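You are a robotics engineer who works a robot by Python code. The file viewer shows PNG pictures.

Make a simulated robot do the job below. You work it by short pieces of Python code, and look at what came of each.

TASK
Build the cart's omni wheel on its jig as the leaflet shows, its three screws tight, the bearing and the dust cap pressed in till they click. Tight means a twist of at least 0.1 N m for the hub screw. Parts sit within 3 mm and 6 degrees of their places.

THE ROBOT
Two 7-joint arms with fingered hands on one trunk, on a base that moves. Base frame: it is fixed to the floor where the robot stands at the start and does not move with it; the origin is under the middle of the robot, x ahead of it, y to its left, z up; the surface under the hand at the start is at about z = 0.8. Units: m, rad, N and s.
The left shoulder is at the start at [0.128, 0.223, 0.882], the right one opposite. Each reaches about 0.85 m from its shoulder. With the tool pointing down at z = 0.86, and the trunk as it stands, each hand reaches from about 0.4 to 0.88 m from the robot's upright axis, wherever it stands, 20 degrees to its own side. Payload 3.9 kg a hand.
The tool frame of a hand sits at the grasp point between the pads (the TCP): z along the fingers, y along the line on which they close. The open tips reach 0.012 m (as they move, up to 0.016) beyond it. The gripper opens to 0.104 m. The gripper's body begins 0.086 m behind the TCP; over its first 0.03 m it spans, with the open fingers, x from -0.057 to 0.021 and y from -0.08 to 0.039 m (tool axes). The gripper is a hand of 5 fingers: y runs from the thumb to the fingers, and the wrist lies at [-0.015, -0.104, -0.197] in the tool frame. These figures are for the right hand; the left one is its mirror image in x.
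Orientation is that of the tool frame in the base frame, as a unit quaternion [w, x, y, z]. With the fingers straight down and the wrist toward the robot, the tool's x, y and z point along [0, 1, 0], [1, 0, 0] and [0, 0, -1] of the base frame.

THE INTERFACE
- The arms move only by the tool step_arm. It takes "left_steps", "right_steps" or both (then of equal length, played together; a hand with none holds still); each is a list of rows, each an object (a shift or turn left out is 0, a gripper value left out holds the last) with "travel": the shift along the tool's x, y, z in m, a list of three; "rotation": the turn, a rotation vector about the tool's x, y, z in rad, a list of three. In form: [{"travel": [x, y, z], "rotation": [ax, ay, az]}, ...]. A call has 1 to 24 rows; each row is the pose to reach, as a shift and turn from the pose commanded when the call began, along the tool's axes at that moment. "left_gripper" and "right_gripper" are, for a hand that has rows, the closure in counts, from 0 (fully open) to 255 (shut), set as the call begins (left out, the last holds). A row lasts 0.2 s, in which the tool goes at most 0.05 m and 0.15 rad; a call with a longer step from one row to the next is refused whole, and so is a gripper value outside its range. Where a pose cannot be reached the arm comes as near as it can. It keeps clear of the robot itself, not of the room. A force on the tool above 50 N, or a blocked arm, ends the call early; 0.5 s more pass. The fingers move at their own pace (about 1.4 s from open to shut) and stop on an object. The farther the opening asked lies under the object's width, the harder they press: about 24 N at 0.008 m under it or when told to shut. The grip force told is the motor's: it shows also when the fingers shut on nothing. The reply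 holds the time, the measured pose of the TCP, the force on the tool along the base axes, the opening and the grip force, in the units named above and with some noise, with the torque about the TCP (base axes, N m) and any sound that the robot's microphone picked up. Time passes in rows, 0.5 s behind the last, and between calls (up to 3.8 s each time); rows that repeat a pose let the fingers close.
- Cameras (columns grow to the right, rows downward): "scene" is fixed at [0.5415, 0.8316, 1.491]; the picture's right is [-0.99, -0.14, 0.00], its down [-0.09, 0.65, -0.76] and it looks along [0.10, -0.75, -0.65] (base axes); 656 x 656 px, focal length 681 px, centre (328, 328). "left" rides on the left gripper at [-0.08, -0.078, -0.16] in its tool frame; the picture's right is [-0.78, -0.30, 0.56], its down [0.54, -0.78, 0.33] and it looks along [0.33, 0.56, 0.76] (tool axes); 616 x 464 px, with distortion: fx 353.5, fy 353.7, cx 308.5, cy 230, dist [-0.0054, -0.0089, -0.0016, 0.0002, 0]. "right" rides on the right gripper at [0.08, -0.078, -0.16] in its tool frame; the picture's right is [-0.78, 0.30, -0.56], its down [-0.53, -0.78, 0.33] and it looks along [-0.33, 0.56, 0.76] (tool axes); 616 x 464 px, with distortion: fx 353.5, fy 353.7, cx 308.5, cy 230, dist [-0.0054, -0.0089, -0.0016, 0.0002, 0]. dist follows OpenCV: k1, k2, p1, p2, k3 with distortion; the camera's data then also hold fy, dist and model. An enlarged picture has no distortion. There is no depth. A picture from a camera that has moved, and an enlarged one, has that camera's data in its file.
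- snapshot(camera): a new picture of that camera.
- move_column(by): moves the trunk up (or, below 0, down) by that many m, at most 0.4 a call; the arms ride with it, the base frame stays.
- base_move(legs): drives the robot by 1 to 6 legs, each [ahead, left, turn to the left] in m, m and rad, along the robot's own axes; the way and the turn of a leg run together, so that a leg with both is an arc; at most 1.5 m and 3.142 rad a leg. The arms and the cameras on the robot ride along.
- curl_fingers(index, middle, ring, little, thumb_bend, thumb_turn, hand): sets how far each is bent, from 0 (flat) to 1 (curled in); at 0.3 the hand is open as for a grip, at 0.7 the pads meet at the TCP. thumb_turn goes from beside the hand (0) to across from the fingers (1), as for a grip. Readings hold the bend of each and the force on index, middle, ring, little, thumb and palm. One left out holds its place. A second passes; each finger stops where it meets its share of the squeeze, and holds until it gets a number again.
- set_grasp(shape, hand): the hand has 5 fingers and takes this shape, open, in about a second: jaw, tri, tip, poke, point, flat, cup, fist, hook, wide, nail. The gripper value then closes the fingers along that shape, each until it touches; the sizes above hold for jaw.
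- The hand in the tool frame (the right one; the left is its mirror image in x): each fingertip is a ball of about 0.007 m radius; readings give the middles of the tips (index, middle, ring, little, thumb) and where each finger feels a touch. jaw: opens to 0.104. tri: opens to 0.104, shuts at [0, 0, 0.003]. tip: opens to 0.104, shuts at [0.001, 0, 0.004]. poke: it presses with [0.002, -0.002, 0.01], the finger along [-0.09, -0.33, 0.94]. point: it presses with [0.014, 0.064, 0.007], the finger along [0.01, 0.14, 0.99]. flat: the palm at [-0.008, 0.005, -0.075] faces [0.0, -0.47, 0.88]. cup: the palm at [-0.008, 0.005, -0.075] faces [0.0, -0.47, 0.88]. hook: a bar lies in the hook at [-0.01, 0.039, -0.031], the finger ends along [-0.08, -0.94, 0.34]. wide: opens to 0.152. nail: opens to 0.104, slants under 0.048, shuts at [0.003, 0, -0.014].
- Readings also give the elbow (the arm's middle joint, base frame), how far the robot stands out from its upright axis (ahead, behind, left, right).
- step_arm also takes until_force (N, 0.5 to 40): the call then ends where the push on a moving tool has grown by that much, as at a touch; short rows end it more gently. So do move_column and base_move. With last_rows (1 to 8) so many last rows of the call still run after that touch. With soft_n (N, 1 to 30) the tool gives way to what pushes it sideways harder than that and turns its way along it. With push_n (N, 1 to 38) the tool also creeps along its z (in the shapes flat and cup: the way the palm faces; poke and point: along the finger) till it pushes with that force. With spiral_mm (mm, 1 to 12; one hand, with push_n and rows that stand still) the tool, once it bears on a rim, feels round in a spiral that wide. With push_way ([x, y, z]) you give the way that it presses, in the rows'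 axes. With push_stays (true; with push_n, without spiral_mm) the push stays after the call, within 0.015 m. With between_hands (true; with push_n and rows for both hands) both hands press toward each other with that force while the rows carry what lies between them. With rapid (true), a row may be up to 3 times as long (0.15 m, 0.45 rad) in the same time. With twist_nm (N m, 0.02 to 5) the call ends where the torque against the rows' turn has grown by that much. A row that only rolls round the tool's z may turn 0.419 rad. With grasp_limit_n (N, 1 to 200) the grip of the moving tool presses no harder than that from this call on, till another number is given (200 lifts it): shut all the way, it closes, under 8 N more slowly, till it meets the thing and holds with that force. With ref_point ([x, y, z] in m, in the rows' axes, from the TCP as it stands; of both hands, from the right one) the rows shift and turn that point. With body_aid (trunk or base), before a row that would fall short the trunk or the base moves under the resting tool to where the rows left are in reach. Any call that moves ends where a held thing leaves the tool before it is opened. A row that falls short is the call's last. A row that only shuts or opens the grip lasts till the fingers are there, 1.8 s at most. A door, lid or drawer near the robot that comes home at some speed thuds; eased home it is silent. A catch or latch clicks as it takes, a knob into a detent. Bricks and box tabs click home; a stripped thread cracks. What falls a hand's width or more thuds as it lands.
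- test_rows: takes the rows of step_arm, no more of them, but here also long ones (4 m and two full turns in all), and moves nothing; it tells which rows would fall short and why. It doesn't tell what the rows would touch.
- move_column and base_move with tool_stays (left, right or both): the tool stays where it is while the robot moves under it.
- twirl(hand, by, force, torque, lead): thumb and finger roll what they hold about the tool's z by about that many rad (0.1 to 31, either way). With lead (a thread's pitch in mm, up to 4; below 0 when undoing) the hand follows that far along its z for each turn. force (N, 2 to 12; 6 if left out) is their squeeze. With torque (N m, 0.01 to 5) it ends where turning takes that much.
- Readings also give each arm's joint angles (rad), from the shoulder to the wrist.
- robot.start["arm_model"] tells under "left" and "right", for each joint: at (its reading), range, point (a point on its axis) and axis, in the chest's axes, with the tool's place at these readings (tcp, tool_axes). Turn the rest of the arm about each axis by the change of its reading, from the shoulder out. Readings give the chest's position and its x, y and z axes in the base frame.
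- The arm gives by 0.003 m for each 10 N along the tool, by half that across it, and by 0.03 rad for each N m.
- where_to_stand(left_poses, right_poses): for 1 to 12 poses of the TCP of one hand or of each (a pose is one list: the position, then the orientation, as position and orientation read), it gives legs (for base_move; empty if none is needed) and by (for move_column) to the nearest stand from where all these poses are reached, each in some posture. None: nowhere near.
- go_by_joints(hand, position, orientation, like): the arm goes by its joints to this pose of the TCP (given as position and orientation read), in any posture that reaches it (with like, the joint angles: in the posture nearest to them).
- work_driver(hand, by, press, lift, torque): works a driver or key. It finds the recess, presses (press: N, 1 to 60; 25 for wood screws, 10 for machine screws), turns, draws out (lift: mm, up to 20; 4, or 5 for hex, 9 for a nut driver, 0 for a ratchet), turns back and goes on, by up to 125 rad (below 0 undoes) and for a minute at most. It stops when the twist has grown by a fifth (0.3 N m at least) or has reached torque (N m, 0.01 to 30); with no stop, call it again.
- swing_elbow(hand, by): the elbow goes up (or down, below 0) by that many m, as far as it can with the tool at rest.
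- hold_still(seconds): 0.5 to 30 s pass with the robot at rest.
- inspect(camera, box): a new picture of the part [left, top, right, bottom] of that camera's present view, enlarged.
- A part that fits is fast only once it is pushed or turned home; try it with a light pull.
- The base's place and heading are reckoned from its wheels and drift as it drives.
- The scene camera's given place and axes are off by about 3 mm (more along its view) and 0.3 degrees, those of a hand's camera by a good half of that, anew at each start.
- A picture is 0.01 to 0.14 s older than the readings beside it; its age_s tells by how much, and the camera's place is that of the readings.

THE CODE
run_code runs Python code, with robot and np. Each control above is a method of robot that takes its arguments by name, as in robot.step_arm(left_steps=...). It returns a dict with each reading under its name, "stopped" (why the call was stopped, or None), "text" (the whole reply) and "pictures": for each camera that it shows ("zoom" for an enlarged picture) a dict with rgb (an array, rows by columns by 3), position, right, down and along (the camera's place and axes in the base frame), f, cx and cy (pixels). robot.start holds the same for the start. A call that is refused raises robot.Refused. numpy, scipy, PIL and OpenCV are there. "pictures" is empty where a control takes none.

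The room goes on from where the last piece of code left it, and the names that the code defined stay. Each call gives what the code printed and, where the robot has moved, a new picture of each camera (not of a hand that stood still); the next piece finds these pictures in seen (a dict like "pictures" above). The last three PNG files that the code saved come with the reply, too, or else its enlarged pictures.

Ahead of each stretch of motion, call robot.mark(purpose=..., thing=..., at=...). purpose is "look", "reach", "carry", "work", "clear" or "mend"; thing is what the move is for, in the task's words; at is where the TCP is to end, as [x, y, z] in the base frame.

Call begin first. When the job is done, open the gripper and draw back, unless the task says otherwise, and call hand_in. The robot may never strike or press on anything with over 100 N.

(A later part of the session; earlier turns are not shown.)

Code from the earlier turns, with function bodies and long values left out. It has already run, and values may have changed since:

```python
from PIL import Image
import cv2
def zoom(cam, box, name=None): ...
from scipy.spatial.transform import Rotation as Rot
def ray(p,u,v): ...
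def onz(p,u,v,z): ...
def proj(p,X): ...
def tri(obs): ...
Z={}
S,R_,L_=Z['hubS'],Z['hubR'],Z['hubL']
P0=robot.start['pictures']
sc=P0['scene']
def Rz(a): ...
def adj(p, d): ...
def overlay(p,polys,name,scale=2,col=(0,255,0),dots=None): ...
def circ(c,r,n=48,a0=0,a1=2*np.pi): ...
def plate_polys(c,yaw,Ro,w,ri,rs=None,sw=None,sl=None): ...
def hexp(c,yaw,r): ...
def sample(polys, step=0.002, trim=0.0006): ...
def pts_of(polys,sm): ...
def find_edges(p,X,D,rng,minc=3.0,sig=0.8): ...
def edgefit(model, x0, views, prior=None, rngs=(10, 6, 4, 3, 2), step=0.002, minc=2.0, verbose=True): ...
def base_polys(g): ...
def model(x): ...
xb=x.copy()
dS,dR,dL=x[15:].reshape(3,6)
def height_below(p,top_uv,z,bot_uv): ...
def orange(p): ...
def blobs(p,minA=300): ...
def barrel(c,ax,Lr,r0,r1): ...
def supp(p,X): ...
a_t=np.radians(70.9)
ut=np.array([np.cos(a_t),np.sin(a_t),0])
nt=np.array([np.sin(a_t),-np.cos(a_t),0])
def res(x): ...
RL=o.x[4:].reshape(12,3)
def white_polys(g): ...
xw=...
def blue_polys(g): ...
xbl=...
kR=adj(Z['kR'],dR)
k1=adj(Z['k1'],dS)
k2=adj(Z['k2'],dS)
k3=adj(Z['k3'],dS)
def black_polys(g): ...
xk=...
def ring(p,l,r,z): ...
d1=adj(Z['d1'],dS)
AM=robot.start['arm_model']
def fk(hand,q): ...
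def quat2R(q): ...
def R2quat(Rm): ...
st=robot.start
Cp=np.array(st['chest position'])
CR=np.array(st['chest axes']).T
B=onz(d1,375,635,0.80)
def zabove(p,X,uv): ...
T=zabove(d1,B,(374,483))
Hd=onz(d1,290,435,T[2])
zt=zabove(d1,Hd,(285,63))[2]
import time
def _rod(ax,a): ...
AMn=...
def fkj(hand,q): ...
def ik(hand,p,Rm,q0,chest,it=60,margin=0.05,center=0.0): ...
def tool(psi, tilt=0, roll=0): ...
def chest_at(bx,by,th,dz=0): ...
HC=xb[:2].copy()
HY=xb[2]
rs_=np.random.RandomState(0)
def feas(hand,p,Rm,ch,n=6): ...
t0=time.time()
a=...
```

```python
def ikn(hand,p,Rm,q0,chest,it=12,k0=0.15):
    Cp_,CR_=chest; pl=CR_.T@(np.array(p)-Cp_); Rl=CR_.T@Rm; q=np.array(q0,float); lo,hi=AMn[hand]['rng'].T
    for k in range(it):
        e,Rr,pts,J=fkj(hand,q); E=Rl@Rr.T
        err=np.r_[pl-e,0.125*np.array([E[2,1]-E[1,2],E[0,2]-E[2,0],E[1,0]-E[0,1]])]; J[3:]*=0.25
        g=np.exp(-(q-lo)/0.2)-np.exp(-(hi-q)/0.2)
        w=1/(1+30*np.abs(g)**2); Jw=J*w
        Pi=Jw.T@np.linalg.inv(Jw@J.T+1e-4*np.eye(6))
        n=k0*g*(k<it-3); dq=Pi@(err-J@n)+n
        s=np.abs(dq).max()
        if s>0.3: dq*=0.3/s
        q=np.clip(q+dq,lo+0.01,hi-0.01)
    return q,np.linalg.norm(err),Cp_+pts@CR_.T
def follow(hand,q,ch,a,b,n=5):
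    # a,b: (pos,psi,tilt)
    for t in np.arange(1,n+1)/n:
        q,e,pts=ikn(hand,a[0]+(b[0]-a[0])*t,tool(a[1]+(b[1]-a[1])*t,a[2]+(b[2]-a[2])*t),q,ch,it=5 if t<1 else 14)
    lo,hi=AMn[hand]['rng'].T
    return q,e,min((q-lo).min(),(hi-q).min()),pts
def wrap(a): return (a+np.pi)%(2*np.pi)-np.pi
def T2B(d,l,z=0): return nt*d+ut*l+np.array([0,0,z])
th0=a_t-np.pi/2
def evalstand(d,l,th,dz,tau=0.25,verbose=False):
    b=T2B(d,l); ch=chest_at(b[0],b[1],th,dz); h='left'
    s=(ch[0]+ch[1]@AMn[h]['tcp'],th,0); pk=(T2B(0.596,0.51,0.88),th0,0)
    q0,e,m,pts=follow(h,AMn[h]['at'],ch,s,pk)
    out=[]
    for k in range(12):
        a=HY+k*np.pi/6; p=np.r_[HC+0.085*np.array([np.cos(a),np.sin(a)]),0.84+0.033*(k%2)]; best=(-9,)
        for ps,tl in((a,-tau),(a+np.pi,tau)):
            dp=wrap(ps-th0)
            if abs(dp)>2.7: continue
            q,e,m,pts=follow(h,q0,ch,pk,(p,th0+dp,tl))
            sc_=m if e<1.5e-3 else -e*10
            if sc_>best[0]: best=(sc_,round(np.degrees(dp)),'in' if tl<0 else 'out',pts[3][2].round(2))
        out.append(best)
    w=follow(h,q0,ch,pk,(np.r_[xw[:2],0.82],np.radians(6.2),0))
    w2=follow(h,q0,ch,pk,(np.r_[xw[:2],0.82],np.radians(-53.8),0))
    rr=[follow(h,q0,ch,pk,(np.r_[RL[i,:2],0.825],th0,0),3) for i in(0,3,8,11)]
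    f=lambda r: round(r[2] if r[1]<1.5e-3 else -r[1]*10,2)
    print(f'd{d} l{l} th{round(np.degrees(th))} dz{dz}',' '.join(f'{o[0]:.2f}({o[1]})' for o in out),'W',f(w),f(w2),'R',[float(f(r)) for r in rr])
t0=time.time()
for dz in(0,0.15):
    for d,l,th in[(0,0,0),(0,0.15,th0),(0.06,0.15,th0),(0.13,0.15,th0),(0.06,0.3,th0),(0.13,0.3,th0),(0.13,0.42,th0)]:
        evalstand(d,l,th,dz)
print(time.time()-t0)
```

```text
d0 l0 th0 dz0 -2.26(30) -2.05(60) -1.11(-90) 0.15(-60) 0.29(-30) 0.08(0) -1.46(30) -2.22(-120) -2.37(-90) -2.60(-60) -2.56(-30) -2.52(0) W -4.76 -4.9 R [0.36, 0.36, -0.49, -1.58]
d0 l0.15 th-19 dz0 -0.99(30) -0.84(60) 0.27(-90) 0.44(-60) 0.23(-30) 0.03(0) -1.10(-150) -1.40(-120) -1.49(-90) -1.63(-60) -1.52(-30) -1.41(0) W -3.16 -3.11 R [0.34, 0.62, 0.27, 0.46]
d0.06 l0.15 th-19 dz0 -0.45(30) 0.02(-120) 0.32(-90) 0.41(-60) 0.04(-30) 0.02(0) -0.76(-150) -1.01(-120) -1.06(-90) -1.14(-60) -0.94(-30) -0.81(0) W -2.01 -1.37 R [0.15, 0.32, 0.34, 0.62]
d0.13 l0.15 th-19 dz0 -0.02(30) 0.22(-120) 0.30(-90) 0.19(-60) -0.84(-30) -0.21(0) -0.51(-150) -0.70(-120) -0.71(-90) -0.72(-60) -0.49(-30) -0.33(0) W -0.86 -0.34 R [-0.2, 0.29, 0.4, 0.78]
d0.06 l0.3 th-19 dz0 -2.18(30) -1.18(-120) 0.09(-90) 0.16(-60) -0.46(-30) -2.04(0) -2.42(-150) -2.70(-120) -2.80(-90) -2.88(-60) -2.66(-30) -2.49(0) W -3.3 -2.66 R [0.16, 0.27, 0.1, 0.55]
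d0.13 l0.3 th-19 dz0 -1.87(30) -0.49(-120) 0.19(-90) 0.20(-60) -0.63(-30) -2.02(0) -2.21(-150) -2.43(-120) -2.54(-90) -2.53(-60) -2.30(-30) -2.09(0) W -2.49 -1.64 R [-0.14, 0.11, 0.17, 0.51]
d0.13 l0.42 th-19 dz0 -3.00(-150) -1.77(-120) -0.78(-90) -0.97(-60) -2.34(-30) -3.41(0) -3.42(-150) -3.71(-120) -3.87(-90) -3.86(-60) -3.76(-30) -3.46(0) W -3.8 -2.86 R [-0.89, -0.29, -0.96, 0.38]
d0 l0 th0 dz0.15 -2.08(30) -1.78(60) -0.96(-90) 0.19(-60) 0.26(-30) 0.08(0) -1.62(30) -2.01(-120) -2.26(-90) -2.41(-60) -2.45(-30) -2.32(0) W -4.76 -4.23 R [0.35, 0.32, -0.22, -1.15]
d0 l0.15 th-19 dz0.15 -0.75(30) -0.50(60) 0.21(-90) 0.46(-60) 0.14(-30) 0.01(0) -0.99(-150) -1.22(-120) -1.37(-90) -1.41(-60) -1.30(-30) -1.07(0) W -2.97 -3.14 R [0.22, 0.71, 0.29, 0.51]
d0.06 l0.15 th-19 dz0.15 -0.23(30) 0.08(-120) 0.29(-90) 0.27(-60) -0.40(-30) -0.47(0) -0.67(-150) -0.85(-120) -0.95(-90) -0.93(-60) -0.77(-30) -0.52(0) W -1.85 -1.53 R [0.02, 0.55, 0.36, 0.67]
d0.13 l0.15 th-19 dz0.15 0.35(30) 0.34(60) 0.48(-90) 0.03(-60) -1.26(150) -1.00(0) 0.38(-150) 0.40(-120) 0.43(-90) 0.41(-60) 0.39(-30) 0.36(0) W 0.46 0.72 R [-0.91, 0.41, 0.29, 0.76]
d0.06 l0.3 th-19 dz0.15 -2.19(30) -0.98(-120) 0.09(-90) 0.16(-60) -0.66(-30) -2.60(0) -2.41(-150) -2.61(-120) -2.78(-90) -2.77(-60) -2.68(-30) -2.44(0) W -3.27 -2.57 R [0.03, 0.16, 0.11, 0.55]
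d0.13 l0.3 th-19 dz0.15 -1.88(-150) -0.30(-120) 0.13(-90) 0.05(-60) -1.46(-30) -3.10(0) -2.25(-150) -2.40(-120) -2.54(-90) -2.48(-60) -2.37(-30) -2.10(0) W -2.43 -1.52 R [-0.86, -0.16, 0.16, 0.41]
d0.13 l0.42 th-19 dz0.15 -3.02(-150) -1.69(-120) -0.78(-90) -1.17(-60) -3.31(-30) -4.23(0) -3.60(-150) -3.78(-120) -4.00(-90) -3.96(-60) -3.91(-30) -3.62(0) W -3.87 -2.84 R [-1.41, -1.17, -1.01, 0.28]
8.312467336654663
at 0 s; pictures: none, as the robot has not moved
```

```python
def ikn(hand,p,Rm,q0,chest,it=12,k0=0.1,zmin=0.95):
    Cp_,CR_=chest; pl=CR_.T@(np.array(p)-Cp_); Rl=CR_.T@Rm; q=np.array(q0,float); lo,hi=AMn[hand]['rng'].T
    for k in range(it):
        e,Rr,pts,J=fkj(hand,q); E=Rl@Rr.T
        err=np.r_[pl-e,0.125*np.array([E[2,1]-E[1,2],E[0,2]-E[2,0],E[1,0]-E[0,1]])]
        up=CR_[2]; ez=Cp_[2]+up@pts[3]; gz=np.zeros(7); gz[:3]=np.cross(J[3:,:3].T,pts[3]-pts[:3])@up
        J[3:]*=0.25
        g=np.exp(-(q-lo)/0.25)-np.exp(-(hi-q)/0.25)+gz*4*min(3,np.exp(-(ez-zmin)/0.04))
        fr=np.ones(7)
        for _ in range(3):
            Jf=J*fr; Pi=Jf.T@np.linalg.inv(Jf@Jf.T+1e-4*np.eye(6))
            n=k0*g*fr*(k<it-3); dq=Pi@(err-J@n)+n
            bad=((q<=lo+0.0101)&(dq<0))|((q>=hi-0.0101)&(dq>0))
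            if not bad.any(): break
            fr[bad]=0
        s=np.abs(dq).max()
        if s>0.3: dq*=0.3/s
        q=np.clip(q+dq,lo+0.01,hi-0.01)
    return q,np.linalg.norm(err),Cp_+pts@CR_.T
def allsol(hand,p,Rm,ch,n=24):
    out={}
    lo,hi=AMn[hand]['rng'].T
    for k in range(n):
        q,e,pts=ikn(hand,p,Rm,rs_.uniform(lo,hi),ch,it=45,k0=0.3)
        if e<1e-3:
            key=(q[1]>np.pi/2,q[5]>0,int(np.sign(q[4])),int(np.sign(q[6]))); m=min((q-lo).min(),(hi-q).min())
            if key not in out or m>out[key][0]: out[key]=(m,q,pts[3])
    return out
b=T2B(0.13,0.15)
for dz in(0,0.15):
    ch=chest_at(b[0],b[1],th0,dz)
    for k,v in allsol('left',T2B(0.596,0.45,0.86),tool(th0),ch).items(): print(dz,k,round(v[0],2),v[1].round(2),v[2].round(2))
```

```text
0 (np.True_, np.False_, 1, 1) 0.25 [ 0.48  2.    0.43  2.26  1.72 -1.19  0.88] [0.47 0.54 1.03]
0 (np.True_, np.True_, -1, -1) 0.25 [ 0.54  2.07  0.33  2.26 -1.38  1.11 -2.28] [0.46 0.54 1.05]
0 (np.False_, np.True_, -1, -1) 0.25 [ 2.67  1.36 -1.6   2.26 -1.57  1.56 -2.24] [0.54 0.54 0.94]
0 (np.False_, np.False_, 1, 1) 0.25 [ 2.67  1.36 -1.6   2.26  1.57 -1.56  0.9 ] [0.54 0.54 0.94]
0.15 (np.False_, np.False_, 1, 1) 0.06 [ 1.3   1.47 -0.73  2.45  1.1  -1.34  0.99] [0.52 0.56 1.01]
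0.15 (np.True_, np.False_, 1, 1) 0.06 [ 0.29  2.1   0.02  2.45  1.1  -0.77  1.31] [0.5  0.52 1.19]
0.15 (np.False_, np.True_, -1, -1) 0.06 [ 1.35  1.47 -0.78  2.45 -2.04  1.33 -2.15] [0.52 0.56 1.02]
at 0 s; pictures: none, as the robot has not moved
```

```python
def evalstand(d,l,th,dz,qs,tau=0.25):
    b=T2B(d,l); ch=chest_at(b[0],b[1],th,dz); h='left'
    pk=(T2B(0.596,0.45,0.88),th0,0)
    q0,e,pts=ikn(h,pk[0],tool(th0),qs,ch,it=40)
    out=[]
    for k in range(12):
        a=HY+k*np.pi/6; p=np.r_[HC+0.085*np.array([np.cos(a),np.sin(a)]),0.84+0.033*(k%2)]; best=(-9,0)
        for ps,tl in((a,-tau),(a+np.pi,tau)):
            dp=wrap(ps-th0)
            if abs(dp)>2.7: continue
            q,e,m,pts=follow(h,q0,ch,pk,(p,th0+dp,tl))
            sc_=m if e<1.5e-3 else -e*10
            if sc_>best[0]: best=(sc_,round(np.degrees(dp)),'in' if tl<0 else 'out',pts[3][2].round(2))
        out.append(best)
    w=follow(h,q0,ch,pk,(np.r_[xw[:2],0.82],np.radians(6.2),0))
    w2=follow(h,q0,ch,pk,(np.r_[xw[:2],0.82],np.radians(-53.8),0))
    rr=[follow(h,q0,ch,pk,(np.r_[RL[i,:2],0.825],th0,0),3) for i in(0,3,8,11)]
    f=lambda r: round(r[2] if r[1]<1.5e-3 else -r[1]*10,2)
    print(f'd{d} l{l} th{round(np.degrees(th))} dz{dz}',' '.join(f'{o[0]:.2f}({o[1]})' for o in out),'W',f(w),f(w2),'R',[float(f(r)) for r in rr])
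t0=time.time()
for qs in([0.48,2,0.43,2.26,1.72,-1.19,0.88],[2.4,0.8,-1.4,2.0,1.57,-1.56,0.9]):
  print(qs)
  for dz in(0,0.15):
    for d,l,th in[(0,0,0),(0.06,0.05,th0),(0.13,0.05,th0),(0,0.15,th0),(0.06,0.15,th0),(0.13,0.15,th0),(0.06,0.3,th0),(0.13,0.3,th0)]:
        evalstand(d,l,th,dz,qs)
print(time.time()-t0)
```

```text
[0.48, 2, 0.43, 2.26, 1.72, -1.19, 0.88]
d0 l0 th0 dz0 -1.71(30) -1.48(60) -0.72(-90) 0.15(-60) 0.25(-30) 0.03(0) -1.13(30) -1.78(60) -2.29(-90) -2.35(-60) -1.91(-30) -2.02(0) W -3.03 -3.01 R [0.3, 0.33, -0.33, -0.51]
d0.06 l0.05 th-19 dz0 0.05(30) 0.10(-120) 0.11(-90) 0.41(-60) 0.09(-30) 0.01(0) 0.05(-150) 0.01(-120) 0.01(-90) -0.03(-60) 0.02(-30) 0.02(0) W -0.66 -0.58 R [0.29, 0.6, 0.4, 0.54]
d0.13 l0.05 th-19 dz0 0.09(30) 0.10(60) 0.11(-90) 0.32(-60) -0.24(-30) -0.36(0) 0.12(-150) 0.07(-120) 0.06(-90) 0.04(-60) 0.06(-30) 0.07(0) W 0.01 0.01 R [0.13, 0.44, 0.48, 0.67]
d0 l0.15 th-19 dz0 -0.80(30) -0.55(-120) 0.21(-90) 0.43(-60) 0.23(-30) 0.01(0) -0.91(30) -1.18(-120) -1.19(-90) -1.27(-60) -1.25(-30) -1.05(0) W -1.74 -1.32 R [0.34, 0.62, 0.2, 0.45]
d0.06 l0.15 th-19 dz0 -0.37(30) 0.02(-120) 0.20(-90) 0.41(-60) 0.04(-30) 0.01(0) -0.75(-150) -1.08(-120) -1.11(-90) -1.12(-60) -0.88(-30) -0.63(0) W -1.24 -0.93 R [0.15, 0.41, 0.29, 0.58]
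d0.13 l0.15 th-19 dz0 0.01(30) 0.08(-120) 0.18(-90) 0.19(-60) -0.36(-30) -0.17(0) -0.59(-150) -0.80(-120) -0.76(-90) -0.57(-60) -0.50(-30) -0.35(0) W -0.65 -0.21 R [-0.11, 0.28, 0.37, 0.66]
d0.06 l0.3 th-19 dz0 -1.85(30) -0.90(-120) 0.09(-90) 0.14(-60) -0.43(-30) -1.78(0) -2.46(30) -2.43(-120) -2.69(-90) -2.63(-60) -2.43(-30) -2.15(0) W -2.28 -1.71 R [0.16, 0.27, 0.04, 0.54]
d0.13 l0.3 th-19 dz0 -1.38(-150) -0.42(-120) 0.19(-90) 0.18(-60) -0.49(-30) -1.76(0) -2.47(-150) -2.58(-120) -2.51(-90) -2.40(-60) -2.13(-30) -1.90(0) W -1.84 -1.24 R [-0.08, 0.11, 0.09, 0.51]
d0 l0 th0 dz0.15 -1.51(30) -1.40(60) -0.37(-90) 0.19(-60) 0.24(-30) 0.03(0) -0.72(30) -1.79(60) -2.01(-90) -2.20(-60) -2.14(-30) -1.92(0) W -2.46 -2.17 R [0.31, 0.28, -0.06, -0.4]
d0.06 l0.05 th-19 dz0.15 0.07(30) 0.16(-120) 0.17(-90) 0.40(-60) -0.05(-30) -0.48(0) 0.06(-150) 0.03(-120) 0.02(-90) 0.02(-60) 0.03(-30) 0.05(0) W -0.35 -0.39 R [0.18, 0.8, 0.48, 0.64]
d0.13 l0.05 th-19 dz0.15 0.23(30) 0.27(60) 0.27(-90) 0.18(-60) -0.53(-30) -0.99(0) 0.13(-150) 0.11(-120) 0.09(-90) 0.11(-60) 0.13(-30) 0.18(0) W 0.02 0.08 R [-0.04, 0.45, 0.43, 0.84]
d0 l0.15 th-19 dz0.15 -0.61(30) -0.32(-120) 0.18(-90) 0.47(-60) 0.14(-30) 0.01(0) -0.86(30) -1.24(-120) -1.26(-90) -1.28(-60) -0.64(-30) -0.92(0) W -1.11 -0.99 R [0.22, 0.71, 0.23, 0.52]
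d0.06 l0.15 th-19 dz0.15 -0.23(30) 0.08(-120) 0.29(-90) 0.27(-60) -0.18(-30) -0.36(0) -0.69(-150) -0.52(-120) -0.79(-90) -0.87(-60) -0.60(-30) -0.49(0) W -0.69 -0.53 R [0.02, 0.55, 0.32, 0.67]
d0.13 l0.15 th-19 dz0.15 0.01(30) 0.18(-120) 0.33(-90) 0.03(-60) -0.73(-30) -0.99(0) -0.54(-150) -0.41(-120) -0.68(-90) -0.57(-60) -0.33(-30) -0.09(0) W -0.25 0.01 R [-0.49, 0.39, 0.29, 0.77]
d0.06 l0.3 th-19 dz0.15 -1.39(-150) -0.57(-120) 0.10(-90) 0.10(-60) -0.28(-30) -1.85(0) -2.30(30) -2.65(-120) -2.54(-90) -2.59(-60) -2.38(-30) -2.14(0) W -1.69 -1.1 R [0.03, 0.16, 0.05, 0.6]
d0.13 l0.3 th-19 dz0.15 -1.06(-150) -0.16(-120) 0.01(-90) 0.05(-60) -0.52(-30) -2.28(0) -2.33(-150) -2.48(-120) -2.47(-90) -2.17(-60) -2.14(-30) -1.88(0) W -1.09 -0.65 R [-0.45, -0.09, 0.1, 0.41]
[2.4, 0.8, -1.4, 2.0, 1.57, -1.56, 0.9]
d0 l0 th0 dz0 0.46(30) 0.35(60) 0.29(-90) 0.49(-60) 0.49(-30) 0.39(0) 0.35(30) 0.22(-120) 0.38(-90) 0.28(-60) 0.34(-30) 0.33(0) W -1.38 -1.63 R [0.44, 0.57, 0.6, -0.55]
d0.06 l0.05 th-19 dz0 0.40(30) 0.17(60) 0.28(-90) 0.36(-60) 0.09(-30) 0.01(0) 0.33(-150) 0.42(-120) 0.51(-90) 0.48(-60) 0.48(-30) 0.43(0) W 0.25 -0.37 R [0.29, 0.58, 0.38, 0.42]
d0.13 l0.05 th-19 dz0 0.29(30) 0.19(-120) 0.34(-90) 0.32(-60) -0.24(-30) -0.36(0) 0.38(-150) 0.45(-120) 0.52(-90) 0.50(-60) 0.49(-30) 0.39(0) W 0.6 0.68 R [0.13, 0.53, 0.46, 0.59]
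d0 l0.15 th-19 dz0 0.43(30) 0.21(60) 0.32(-90) 0.47(-60) 0.23(-30) 0.27(0) 0.31(-150) 0.39(-120) 0.59(-90) 0.55(-60) 0.56(-30) 0.49(0) W -0.53 -0.78 R [0.33, 0.47, 0.47, 0.47]
d0.06 l0.15 th-19 dz0 0.39(30) 0.23(-120) 0.34(-90) 0.41(-60) 0.04(-30) 0.12(0) 0.39(-150) 0.47(-120) 0.56(-90) 0.52(-60) 0.52(-30) 0.45(0) W 0.26 -0.21 R [0.15, 0.6, 0.42, 0.38]
d0.13 l0.15 th-19 dz0 0.33(30) 0.19(-120) 0.37(-90) 0.19(-60) -0.36(-30) -0.06(0) 0.48(-150) 0.53(-120) 0.54(-90) 0.49(-60) 0.49(-30) 0.41(0) W 0.59 0.66 R [-0.11, 0.5, 0.38, 0.48]
d0.06 l0.3 th-19 dz0 0.36(30) 0.31(-120) 0.51(-90) 0.43(-60) 0.22(-30) 0.28(0) 0.34(-150) 0.27(-120) 0.28(-90) 0.27(-60) 0.35(-30) 0.39(0) W -0.25 -0.26 R [0.16, 0.27, 0.48, 0.41]
d0.13 l0.3 th-19 dz0 0.33(30) 0.29(-120) 0.53(-90) 0.21(-60) 0.06(-30) 0.19(0) 0.38(-150) 0.33(-120) 0.36(-90) 0.37(-60) 0.43(-30) 0.42(0) W 0.45 0.65 R [-0.08, 0.11, 0.41, 0.39]
d0 l0 th0 dz0.15 0.56(30) 0.41(60) 0.43(-90) 0.78(-60) 0.49(-30) 0.28(0) 0.32(-150) 0.42(-120) 0.46(-90) 0.43(-60) 0.44(-30) 0.48(0) W -1.34 -1.59 R [0.68, 1.01, 0.96, -0.47]
d0.06 l0.05 th-19 dz0.15 0.45(30) 0.23(-120) 0.48(-90) 0.40(-60) -0.05(-30) -0.48(0) 0.47(-150) 0.57(-120) 0.75(-90) 0.73(-60) 0.76(-30) 0.57(0) W 0.55 -0.25 R [0.18, 0.75, 0.68, 1.02]
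d0.13 l0.05 th-19 dz0.15 0.37(30) 0.37(-120) 0.48(-90) 0.18(-60) -0.53(-30) -0.99(0) 0.33(-150) 0.42(-120) 0.47(-90) 0.53(-60) 0.53(-30) 0.49(0) W 0.8 0.84 R [-0.04, 0.54, 0.43, 0.99]
d0 l0.15 th-19 dz0.15 0.48(30) 0.26(60) 0.58(-90) 0.49(-60) 0.14(-30) 0.12(0) 0.47(-150) 0.57(-120) 0.69(-90) 0.69(-60) 0.73(-30) 0.61(0) W -0.48 -0.71 R [0.22, 0.71, 0.81, 0.98]
d0.06 l0.15 th-19 dz0.15 0.42(30) 0.40(-120) 0.60(-90) 0.27(-60) -0.18(-30) -0.15(0) 0.55(-150) 0.64(-120) 0.78(-90) 0.76(-60) 0.75(-30) 0.56(0) W 0.55 -0.08 R [0.02, 0.55, 0.56, 0.98]
d0.13 l0.15 th-19 dz0.15 0.36(30) 0.45(-120) 0.48(-90) 0.03(-60) -0.73(-30) -0.53(0) 0.47(-150) 0.56(-120) 0.60(-90) 0.65(-60) 0.63(-30) 0.49(0) W 0.73 0.99 R [-0.49, 0.41, 0.29, 0.77]
d0.06 l0.3 th-19 dz0.15 0.42(30) 0.54(-120) 0.74(-90) 0.29(-60) 0.13(-30) 0.25(0) 0.37(-150) 0.34(-120) 0.33(-90) 0.35(-60) 0.40(-30) 0.45(0) W -0.13 -0.15 R [0.03, 0.16, 0.57, 0.66]
d0.13 l0.3 th-19 dz0.15 0.40(30) 0.53(-120) 0.46(-90) 0.05(-60) -0.14(-30) 0.21(0) 0.39(-150) 0.37(-120) 0.38(-90) 0.41(-60) 0.46(-30) 0.51(0) W 0.5 0.71 R [-0.45, -0.09, 0.31, 0.41]
22.38703155517578
at 0 s; pictures: none, as the robot has not moved
```

```python
state=dict(robot.start)
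def upd(r):
    global state
    state.update({k:v for k,v in r.items() if k not in('pictures',)}); return r
def pose(h): return np.array(state[h+'_position']),quat2R(state[h+'_orientation'])
def chest(): return np.array(state['chest position']),np.array(state['chest axes']).T
def jpath(h,q0,q1):
    Cp_,CR_=chest()
    for t in np.linspace(0,1,9):
        e,Rr,pts,J=fkj(h,np.array(q0)+(np.array(q1)-q0)*t); print(round(t,2),(Cp_+CR_@e).round(3),'elbow',(Cp_+CR_@pts[3]).round(2),'z',(CR_@Rr[:,2]).round(2))
pL=np.r_[RL[0,:2],0.92]
qL,e,pts=ikn('left',pL,tool(th0),[2.4,0.8,-1.4,2.0,1.57,-1.56,0.9],chest(),it=60); print(qL,e,pts[3])
jpath('left',state['left_joint angles'],qL)
pR=np.array([0.47,-0.32,1.04]); RR=tool(np.radians(50),0.3)
qR,e,pts=ikn('right',pR,RR,state['right_joint angles'],chest(),it=60); print(qR,e,pts[3])
def camof(h,p,Rm):
    s=1 if h=='right' else -1
    c0=P0[h]; R0=quat2R(robot.start[h+'_orientation']); p0=np.array(robot.start[h+'_position'])
    c={k:v for k,v in c0.items() if k not in('rgb','_f')}
    c['position']=p+Rm@R0.T@(c0['position']-p0)
    for k in('right','down','along'): c[k]=Rm@R0.T@c0[k]
    return c
print(proj(camof('right',pR,RR),circ(np.r_[HC,0.85],0.1,6)))
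print(robot.test_rows.__doc__, [m for m in dir(robot) if not m.startswith('_')])
```

```text
[ 2.548   0.8629 -1.6082  1.5592  1.6777 -1.3496  0.4054] 1.9888686715726503e-10 [0.3234 0.4601 1.0004]
0.0 [0.395 0.271 1.145] elbow [0.12 0.43 1.14] z [ 0.  0. -1.]
0.12 [0.386 0.383 1.132] elbow [0.08 0.48 1.08] z [ 0.11 -0.17 -0.98]
0.25 [0.389 0.467 1.083] elbow [0.06 0.52 1.02] z [ 0.17 -0.34 -0.93]
0.38 [0.418 0.504 1.017] elbow [0.08 0.54 0.95] z [ 0.17 -0.48 -0.86]
0.5 [0.47  0.492 0.958] elbow [0.12 0.55 0.91] z [ 0.12 -0.56 -0.82]
0.62 [0.531 0.439 0.921] elbow [0.18 0.55 0.89] z [ 0.03 -0.57 -0.82]
0.75 [0.581 0.362 0.908] elbow [0.25 0.53 0.9 ] z [-0.05 -0.48 -0.88]
0.88 [0.613 0.286 0.909] elbow [0.3  0.5  0.94] z [-0.06 -0.28 -0.96]
1.0 [0.633 0.233 0.92 ] elbow [0.32 0.46 1.  ] z [ 0.  0. -1.]
[ 1.9701  0.9071 -0.1417  1.708  -1.362   1.9971 -2.992 ] 0.02858052383911573 [ 0.3323 -0.4782  0.8959]
[[263.5127 146.8937]
 [223.6717 104.6026]
 [168.5352  87.7222]
 [149.5674 121.3234]
 [201.9898 175.9883]
 [259.0791 183.0709]
 [263.5127 146.8937]]
None ['Refused', 'start']
at 0 s; pictures: none, as the robot has not moved
```

```python
for pR,ps,tl in[((0.47,-0.32,1.0),35,0.3),((0.50,-0.30,1.0),35,0.3),((0.50,-0.30,1.0),45,0.25),((0.50,-0.30,1.03),50,0.25),((0.53,-0.30,1.0),55,0.2)]:
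    pR=np.array(pR); RR=tool(np.radians(ps),tl)
    for q0 in(state['right_joint angles'],[2.4,0.8,-1.4,2.0,1.57,-1.56,1.2]):
        qR,e,pts=ikn('right',pR,RR,q0,chest(),it=60); print(pR,ps,qR.round(2),round(e,4),pts[3].round(2))
    print(proj(camof('right',pR,RR),circ(np.r_[HC,0.85],0.1,6))[:6].round().astype(int).tolist())
jpath('right',state['right_joint angles'],qR)
```

```text
[ 0.47 -0.32  1.  ] 35 [ 1.95  1.24 -0.42  1.87 -1.31  1.66 -2.99] 0.0 [ 0.24 -0.53  0.89]
[ 0.47 -0.32  1.  ] 35 [ 2.59  1.4  -1.23  1.87  1.99 -1.44  0.07] 0.0 [ 0.19 -0.54  0.93]
[[216, 91], [160, 44], [91, 28], [80, 73], [159, 133], [222, 133]]
[ 0.5 -0.3  1. ] 35 [ 2.11  1.22 -0.69  1.84 -1.33  1.56 -2.99] 0.0001 [ 0.25 -0.53  0.91]
[ 0.5 -0.3  1. ] 35 [ 2.61  1.32 -1.3   1.84  1.94 -1.38  0.09] 0.0 [ 0.21 -0.53  0.94]
[[208, 99], [149, 50], [72, 34], [58, 83], [144, 147], [213, 145]]
[ 0.5 -0.3  1. ] 45 [ 1.86  0.84 -0.14  1.78 -1.51  2.   -2.99] 0.0189 [ 0.35 -0.46  0.87]
[ 0.5 -0.3  1. ] 45 [ 2.6   1.27 -1.33  1.72  2.08 -1.44 -0.11] 0.0 [ 0.22 -0.53  0.95]
[[257, 112], [209, 64], [143, 44], [122, 85], [189, 149], [254, 154]]
[ 0.5  -0.3   1.03] 50 [ 1.98  0.84 -0.21  1.69 -1.44  2.   -2.99] 0.0325 [ 0.35 -0.46  0.9 ]
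[ 0.5  -0.3   1.03] 50 [ 2.59  1.19 -1.25  1.59  2.13 -1.54 -0.19] 0.0 [ 0.24 -0.52  0.97]
[[265, 138], [223, 92], [162, 74], [139, 111], [196, 171], [259, 178]]
[ 0.53 -0.3   1.  ] 55 [ 1.91  0.8  -0.22  1.7  -1.47  2.   -2.99] 0.0609 [ 0.36 -0.45  0.88]
[ 0.53 -0.3   1.  ] 55 [ 2.58  1.15 -1.38  1.51  2.17 -1.51 -0.35] 0.0 [ 0.25 -0.51  0.97]
[[286, 124], [246, 73], [183, 49], [153, 83], [207, 149], [275, 163]]
0.0 [ 0.43  -0.057  1.115] elbow [ 0.31 -0.32  1.14] z [ 0.  0. -1.]
0.12 [0.383 0.019 1.134] elbow [ 0.32 -0.35  1.12] z [-0.35  0.49 -0.8 ]
0.25 [0.34  0.048 1.233] elbow [ 0.32 -0.38  1.1 ] z [-0.62  0.76 -0.18]
0.38 [0.365 0.002 1.362] elbow [ 0.31 -0.41  1.08] z [-0.5   0.65  0.57]
0.5 [ 0.468 -0.104  1.435] elbow [ 0.31 -0.43  1.06] z [0.04 0.26 0.97]
0.62 [ 0.595 -0.217  1.393] elbow [ 0.3  -0.46  1.04] z [ 0.68 -0.13  0.72]
0.75 [ 0.669 -0.288  1.255] elbow [ 0.29 -0.48  1.01] z [ 0.97 -0.24  0.01]
0.88 [ 0.642 -0.304  1.099] elbow [ 0.27 -0.5   0.99] z [ 0.72 -0.07 -0.69]
1.0 [ 0.53 -0.3   1.  ] elbow [ 0.25 -0.51  0.97] z [ 0.11  0.16 -0.98]
at 0 s; pictures: none, as the robot has not moved
```

```python
from scipy.spatial.transform import Slerp
def plan(h,keys,vmax=0.042,wmax=0.135,blend=0.03,ease=True,start=None,endv=0.35):
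    p0,R0=start if start else pose(h)
    P=[p0]+[np.array(k[0],float) for k in keys]; Q=[R0]+[k[1] for k in keys]
    d=[max(np.linalg.norm(P[i+1]-P[i])/vmax,Rot.from_matrix(Q[i].T@Q[i+1]).magnitude()/wmax,1e-3) for i in range(len(P)-1)]
    s=np.r_[0,np.cumsum(d)]; Ltot=s[-1]
    sl=Slerp(s,Rot.from_matrix(np.array(Q))); P=np.array(P)
    def at(u):
        w=min(blend/vmax,u,Ltot-u) if len(P)>2 else 0
        us=np.clip(u+np.linspace(-w,w,7),0,Ltot)
        return np.array([np.interp(us,s,P[:,c]).mean() for c in range(3)]), sl(us).mean().as_matrix()
    for n in range(1,60):
        v=np.ones(n)
        if ease and n>=2: v[0]=0.55; v[-1]=endv
        if ease and n>=4: v[-2]=0.75
        if v.sum()>=Ltot: break
    u=np.cumsum(v)/v.sum()*Ltot; u[-1]=Ltot
    return [at(x) for x in u]
def rows_of(h,poses,start=None):
    p0,R0=start if start else pose(h)
    return [{'travel':[float(a) for a in R0.T@(p-p0)],'rotation':[float(a) for a in Rot.from_matrix(R0.T@Rm).as_rotvec()]} for p,Rm in poses]
def brief(r,h):
    p,Rm=pose(h)
    print(f"t={r.get('clock')} stop={r.get('stopped')} p={p} F={r.get(h+'_ft_force')} T={r.get(h+'_torque')} w={r.get(h+'_grip_width')} gf={r.get(h+'_finger_force')} ff={r.get(h+'_finger forces')}")
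    known=set(robot.start.keys())
    for l in r['text'].split('\n'):
        if l.split(':')[0] not in known: print('   |',l)
def move(h,keys,grip=None,hold=0,quiet=False,pk={},**kw):
    poses=plan(h,keys,**pk); poses+= [poses[-1]]*hold
    assert len(poses)<=24,len(poses)
    a={h+'_steps':rows_of(h,poses)}
    if grip is not None: a[h+'_gripper']=int(grip)
    r=upd(robot.step_arm(**a,**kw))
    if not quiet: brief(r,h)
    return r
def test(h,keys,pk={},start=None):
    r=robot.test_rows(**{h+'_steps':rows_of(h,plan(h,keys,**pk))}); print(r['text']); return r
def mark(purpose,thing,at): robot.mark(purpose=purpose,thing=thing,at=[float(a) for a in at])
pR=np.array([0.49,-0.31,1.0])
for ps,tl,ro in[(20,0.3,0.25),(25,0.3,0.15),(15,0.3,0.35)]:
    RR=tool(np.radians(ps),tl,ro)
    qR,e,pts=ikn('right',pR,RR,state['right_joint angles'],chest(),it=60); print(qR.round(2),round(e,4),pts[3].round(2))
    print(proj(camof('right',pR,RR),circ(np.r_[HC,0.85],0.1,6))[:6].round().astype(int).tolist())
RR=tool(np.radians(18),0.3,0.3)
r=test('right',[(pR,RR)])
```

```text
[ 2.57  1.39 -1.27  1.86 -1.19  1.37 -2.79] 0.0 [ 0.19 -0.54  0.93]
[[171, 112], [100, 83], [23, 92], [24, 144], [123, 179], [189, 156]]
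[ 2.57  1.36 -1.24  1.86 -1.21  1.4  -2.88] 0.0 [ 0.2  -0.54  0.93]
[[182, 100], [113, 63], [35, 62], [31, 114], [128, 161], [195, 145]]
[ 2.57  1.41 -1.28  1.87 -1.18  1.34 -2.7 ] 0.0 [ 0.18 -0.54  0.93]
[[161, 128], [88, 107], [13, 125], [20, 176], [120, 199], [183, 169]]
every row is in reach
right fingertips at the last pose, as now bent (base frame): [[0.54, -0.287, 1.017], [0.548, -0.301, 1.012], [0.553, -0.318, 1.011], [0.554, -0.339, 1.023], [0.436, -0.327, 0.982]]
at 0 s; pictures: scene
```

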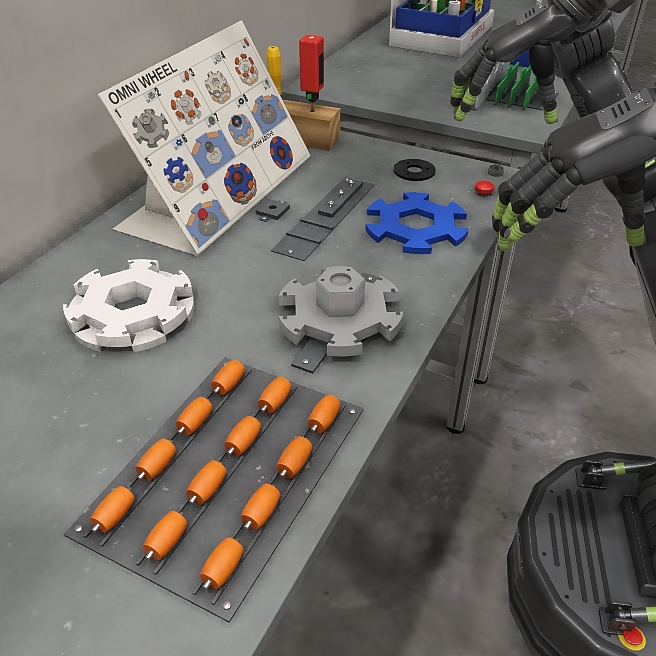

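```python
RR=tool(np.radians(20),0.3,0.25)
mark('clear','room over the wheel for the left hand',pR)
r=move('right',[(pR,RR)])
print(state['right_joint angles'],state['right_elbow'])
pL=np.r_[RL[0,:2],0.90]
mark('reach','first roller',pL)
r=upd(robot.set_grasp(shape='tri',hand='left')); print(r['left_fingertips'],r['left_bend'],r['left_grip_width'])
qL,e,pts=ikn('left',pL,tool(th0),qL,chest(),it=40)
r=upd(robot.go_by_joints(hand='left',position=pL.tolist(),orientation=R2quat(tool(th0)),like=qL.tolist())); print(r['text'])
```

```text
t=3.0 stop=None p=[ 0.4877 -0.3108  1.0008] F=[0.5, 0.6, -0.1] T=[0.03, 0.01, 0.01] w=0.1036 gf=0.0 ff=[0.0, 0.0, 0.0, 0.0, 0.0, 0.0]
   | right joints allow a turn about the tool's z of: [1.396, -0.175]
[2.346, 1.363, -0.983, 1.866, -1.23, 1.435, -2.761] [0.2041, -0.5421, 0.9182]
[[-0.0081, 0.0585, 0.0025], [0.0092, 0.0592, 0.0042], [0.0249, -0.0071, -0.0525], [0.0366, -0.0086, -0.056], [0.0003, -0.0592, 0.002]] [0.31, 0.3, 0.94, 0.93, 0.3, 0.97] 0.1019
clock: 9.5
left_position: [0.6329, 0.2328, 0.8999]
left_orientation: [0.001, 0.814, 0.58, -0.001]
left_ft_force: [0.7, -0.7, -0.1]
left_torque: [0.01, -0.04, -0.01]
left_grip_width: 0.1019
left_finger_force: 0.1
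left_shape: tri
left_bend: [0.31, 0.3, 0.95, 0.96, 0.3, 0.97]
left_finger forces: [0.0, 0.1, 0.0, 0.1, 0.1, 0.1]
left_fingertips: [[-0.0081, 0.0585, 0.0025], [0.0092, 0.0592, 0.0042], [0.0242, -0.0068, -0.0558], [0.0367, -0.0085, -0.0623], [0.0004, -0.0603, 0.0026]]
left_joint angles: [2.508, 0.894, -1.597, 1.613, 1.646, -1.326, 0.429]
left_elbow: [0.3212, 0.4672, 0.9904]
right_position: [0.4876, -0.3108, 1.0007]
right_orientation: [-0.014, 0.547, 0.815, 0.19]
right_ft_force: [0.1, 0.0, -0.7]
right_torque: [0.03, 0.02, 0.02]
right_grip_width: 0.1036
right_finger_force: 0.0
right_shape: jaw
right_bend: [0.3, 0.3, 0.3, 0.3, 0.3, 0.97]
right_finger forces: [0.0, 0.0, 0.1, 0.0, 0.0, 0.1]
right_fingertips: [[0.0054, 0.0579, 0.0025], [-0.0113, 0.0595, 0.0038], [-0.0282, 0.0594, -0.0005], [-0.0436, 0.0577, -0.019], [-0.0004, -0.0587, 0.0016]]
right_joint angles: [2.377, 1.37, -1.021, 1.869, -1.223, 1.426, -2.765]
right_elbow: [0.2002, -0.5412, 0.9244]
trunk travel left (down, up): [-0.04, 0.351]
robot x, y, heading: [0.0007, -0.0009, 0.001]
stands out: [0.711, 0.459, 0.533, 0.61]
chest position: [0.0939, 0.0002, 0.8989]
chest axes: [[0.9068, 0.0002, -0.4215], [0.0, 1.0, 0.0006], [0.4215, -0.0005, 0.9068]]
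at 10 s; pictures: scene, right, left
```

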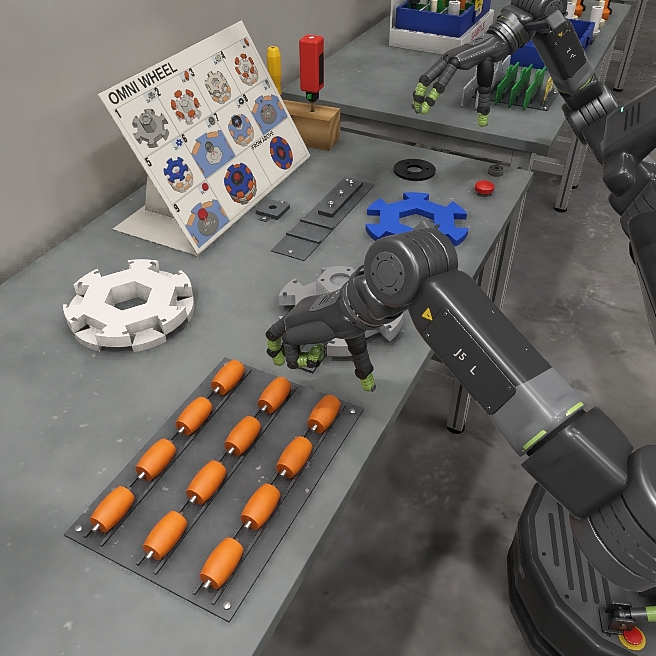

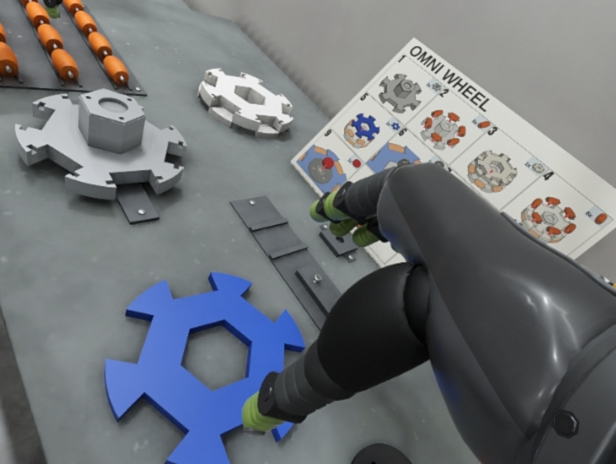

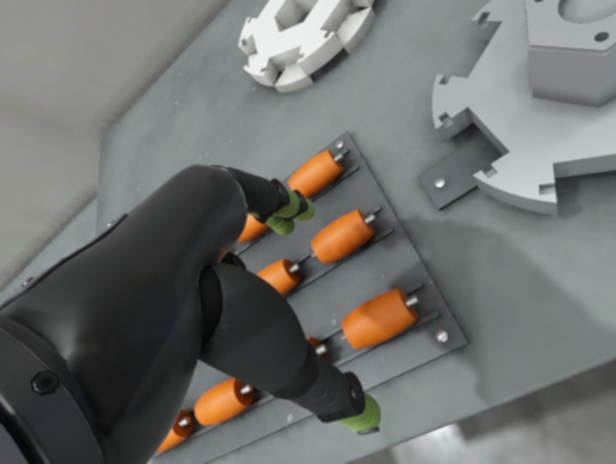

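```python
for i in range(5):
    r=robot.snapshot(camera='left'); p=r['pictures']['left']
    print(p['position'],p['along'],p['right'],r.get('left_position'),r.get('clock'))
print(r.keys(), r['text'])
Z['c2L']=zoom('left',[400,0,616,230],'a.png'); Z['c2R']=zoom('right',[5,75,205,225],'b.png'); Z['c2Lr']=zoom('left',[270,120,490,370],'c.png')
Z['c2Lw']=zoom('left',[225,0,385,120]); Z['c2Rw']=zoom('right',[185,50,305,140]); Z['c2Rb']=zoom('right',[90,264,357,464])
print(repr(Z['c2L']['position'].tolist()))
```

```text
[0.5336 0.182  1.0599] [ 0.634   0.1341 -0.7616] [-0.5334 -0.6373 -0.5562] None None
[0.5336 0.182  1.0599] [ 0.634   0.1341 -0.7616] [-0.5334 -0.6373 -0.5562] None None
[0.5336 0.182  1.0599] [ 0.634   0.1341 -0.7616] [-0.5334 -0.6373 -0.5562] None None
[0.5336 0.182  1.0599] [ 0.634   0.1341 -0.7616] [-0.5334 -0.6373 -0.5562] None None
[0.5336 0.182  1.0599] [ 0.634   0.1341 -0.7616] [-0.5334 -0.6373 -0.5562] None None
dict_keys(['stopped', 'text', 'taken', 'pictures']) taken
[0.5336, 0.182, 1.0599]
at 10 s; pictures: a.png, b.png, c.png
```

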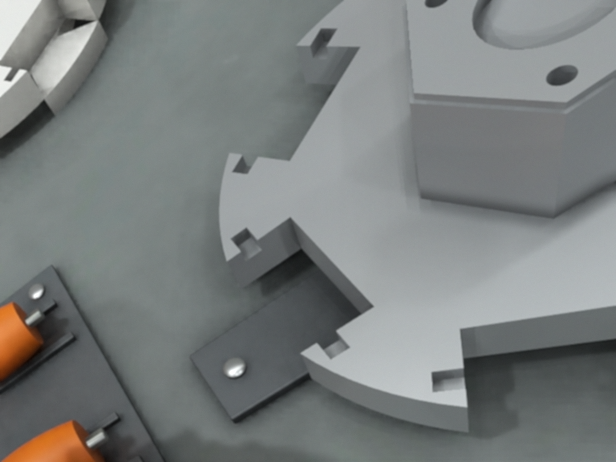

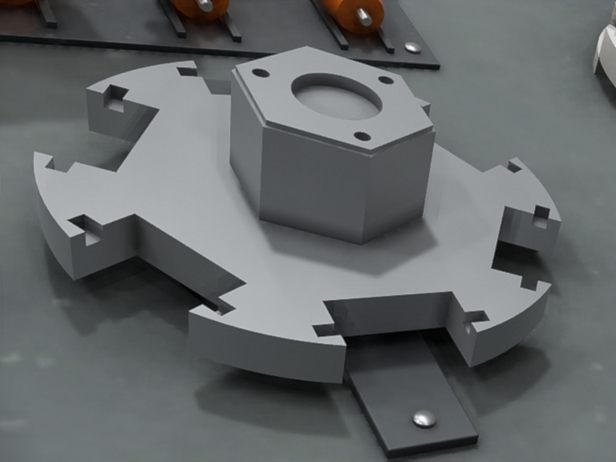

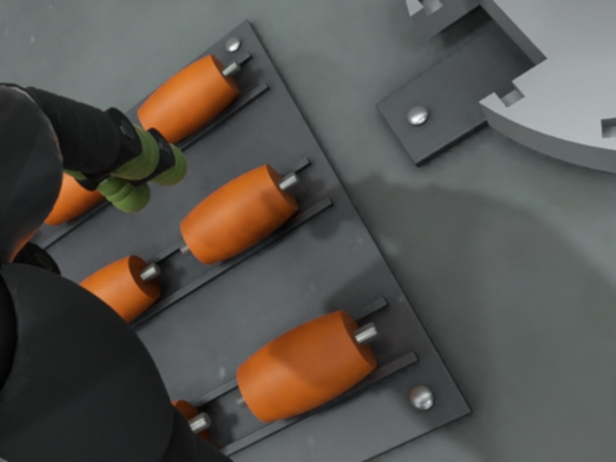

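```python
def camR(p): return np.stack([p['right'],p['down'],p['along']],1)
def adjc(p,d):
    q=dict(p); U,_,Vt=np.linalg.svd(camR(p)); Rc=U@Vt; R2=Rc@Rot.from_rotvec(d[3:6]).as_matrix()
    q['position']=np.array(p['position'])+Rc@d[:3]; q['right'],q['down'],q['along']=R2.T
    return q
def w2c(p,d): Rc=camR(p); return np.r_[Rc.T@d[:3],Rc.T@d[3:]]
CAL={'scene':w2c(S,dS),'right':w2c(R_,dR),'left':w2c(L_,dL)}
GEO=dict(Ro=0.0977,w=0.025,ri=0.0687,rs=0.0851,sw=0.0033,sl=0.008)
def hub_polys(ps,s=1.0):
    cx,cy,yaw,z=ps
    return base_polys([cx,cy,yaw,z,z+0.046*s,*(s*np.array([.0977,.025,.0687,.0851,.0033,.008,.0356,.0163,.027,.003]))])
def wh_polys(ps,s=1.0): return white_polys([*ps,*(s*np.array([.0977,.025,.0687,.0851,.0033,.008,.0377]))])
def bl_polys(ps,s=1.0): return blue_polys([*ps,*(s*np.array([.0977,.025,.0687,.0377]))])
OBJ={'hub':xb[:4].copy(),'white':xw[:4].copy(),'blue':xbl[:4].copy()}
PF={'hub':hub_polys,'white':wh_polys,'blue':bl_polys}
VIEWS=[('scene','hub',S),('right','hub',R_),('left','hub',L_),('left','hub',Z['c2L']),('right','hub',Z['c2R']),
 ('scene','white',Z['wS']),('right','white',Z['wR']),('left','white',Z['c2Lw']),('right','white',Z['c2Rw']),('scene','blue',Z['bS']),('right','blue',Z['c2Rb'])]
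SG=np.r_[[.003,.003,.005],[.005]*3,([.0017]*3+[.003]*3)*2]
SCALE=1.0
def bundle(views,rngs=(8,4,2,2),pw=1.0):
    global SCALE
    names=sorted({v[1] for v in views}); cams=['scene','right','left']
    x0=np.r_[np.concatenate([CAL[c] for c in cams]),SCALE,np.concatenate([OBJ[n] for n in names])]
    def model(x):
        pl={n:PF[n](x[19+4*i:23+4*i],x[18]) for i,n in enumerate(names)}
        return [(adjc(p,x[6*cams.index(c):6*cams.index(c)+6]),pl[n]) for c,n,p in views]
    x=edgefit(model,x0,[v[2] for v in views],prior=lambda x:x[:18]/SG*pw,rngs=rngs,step=0.004)
    for i,c in enumerate(cams): CAL[c]=x[6*i:6*i+6]; print(c,CAL[c])
    SCALE=x[18]; print('scale',SCALE)
    for i,n in enumerate(names): OBJ[n]=x[19+4*i:23+4*i]; print(n,OBJ[n],np.degrees(OBJ[n][2]))
    return model(x)
t0=time.time(); m=bundle(VIEWS,rngs=(12,6,3,2,2)); print(time.time()-t0)
overlay(*m[3],'a.png',1.3);overlay(*m[4],'b.png',1.3);overlay(*m[10],'c.png',1.3)
```

```text
n [288, 305, 301, 128, 284, 246, 246, 131, 246, 234, 209] rms 0.23443883108449107
scene [ 0.0004  0.0037 -0.0096 -0.001  -0.0043 -0.0008]
right [ 0.0038 -0.0004 -0.0043  0.0048 -0.0055 -0.0018]
left [-0.006   0.0013 -0.0041 -0.0042 -0.0048 -0.0013]
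scale 1.0088598453572208
blue [ 0.533  -0.2771 -0.9922  0.8139] -56.847862610354326
hub [0.6396 0.0227 0.1955 0.8352] 11.19888511342543
white [ 0.9729  0.0477 -0.9343  0.834 ] -53.532677630019236
14.270088195800781
at 10 s; pictures: a.png, b.png, c.png
```

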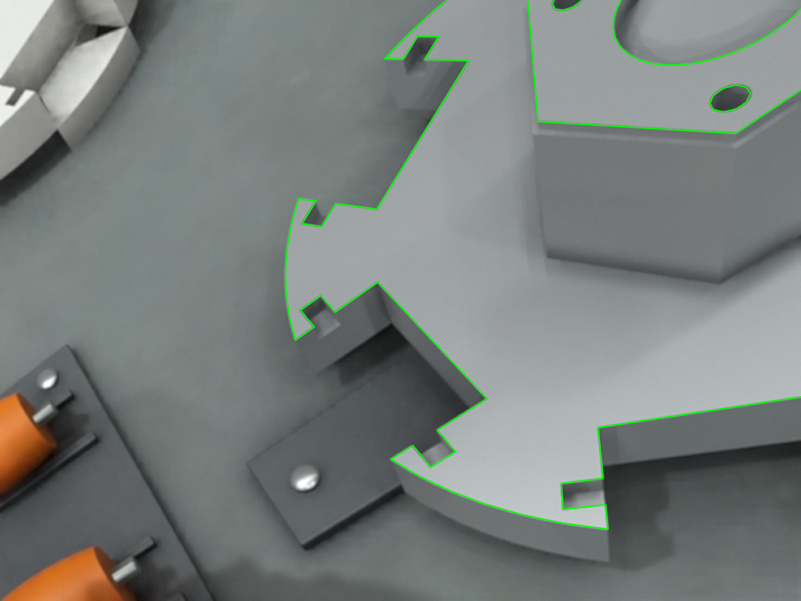

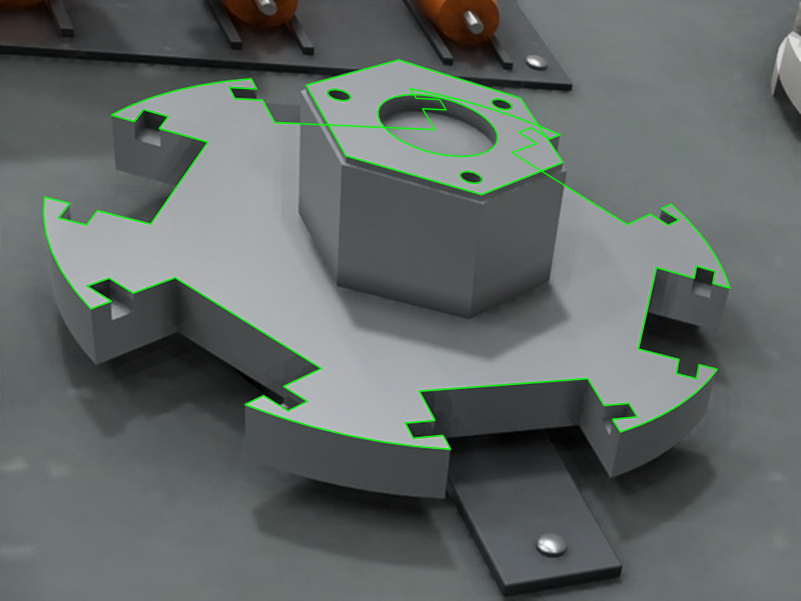

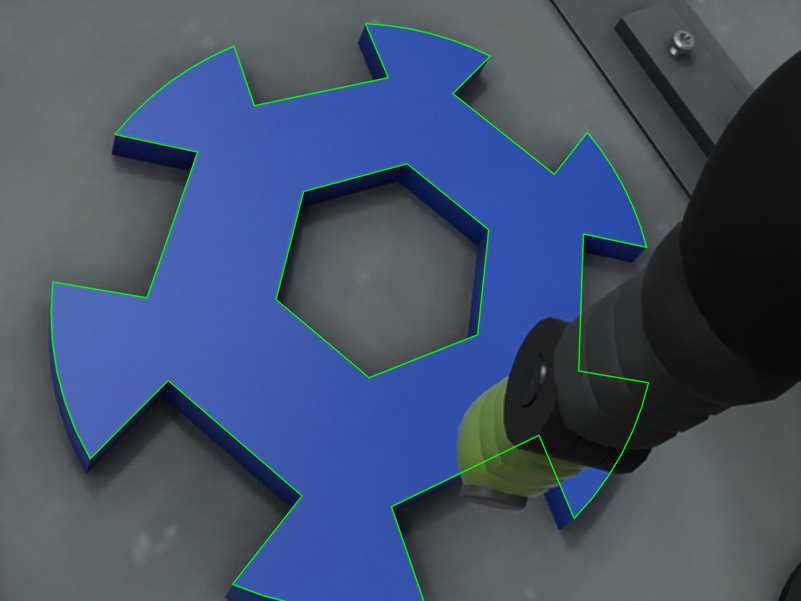

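```python
def ballpoly(p,c,r):
    d=c-p['position']; d/=np.linalg.norm(d); e1=np.cross(d,[0.3,0.2,1.]); e1/=np.linalg.norm(e1); e2=np.cross(d,e1); t=np.linspace(0,2*np.pi,33)
    return c+r*(np.outer(np.cos(t),e1)+np.outer(np.sin(t),e2))
def tips(h):
    p,Rm=pose(h); return p+np.array(state[h+'_fingertips'])@Rm.T
def overlay2(p0,items,name,scale=1.3):
    im=cv2.resize(p0['rgb'],None,fx=scale,fy=scale,interpolation=cv2.INTER_CUBIC).copy()
    for p,polys,col in items:
        for P in polys:
            uv=(proj(p,np.array(P))+0.5)*scale-0.5
            cv2.polylines(im,[np.round(uv*16).astype(np.int32)],False,col,1,cv2.LINE_AA,4)
    Image.fromarray(im).save(name)
for box,n in(([250,175,350,250],'a.png'),([305,370,405,445],'b.png')):
    z=zoom('left',box); za=adjc(z,CAL['left'])
    overlay2(z,[(z,[ballpoly(z,c,0.007) for c in tips('left')[[0,1,4]]],(255,0,255)),(za,[ballpoly(za,c,0.007) for c in tips('left')[[0,1,4]]],(0,255,255))],n)
z=zoom('scene',[255,300,395,420]); za=adjc(z,CAL['scene'])
overlay2(z,[(z,[ballpoly(z,c,0.007) for c in tips('left')[[0,1,4]]],(255,0,255)),(za,[ballpoly(za,c,0.007) for c in tips('left')[[0,1,4]]],(0,255,255))],'c.png')
```

```text
at 10 s; pictures: a.png, b.png, c.png
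```

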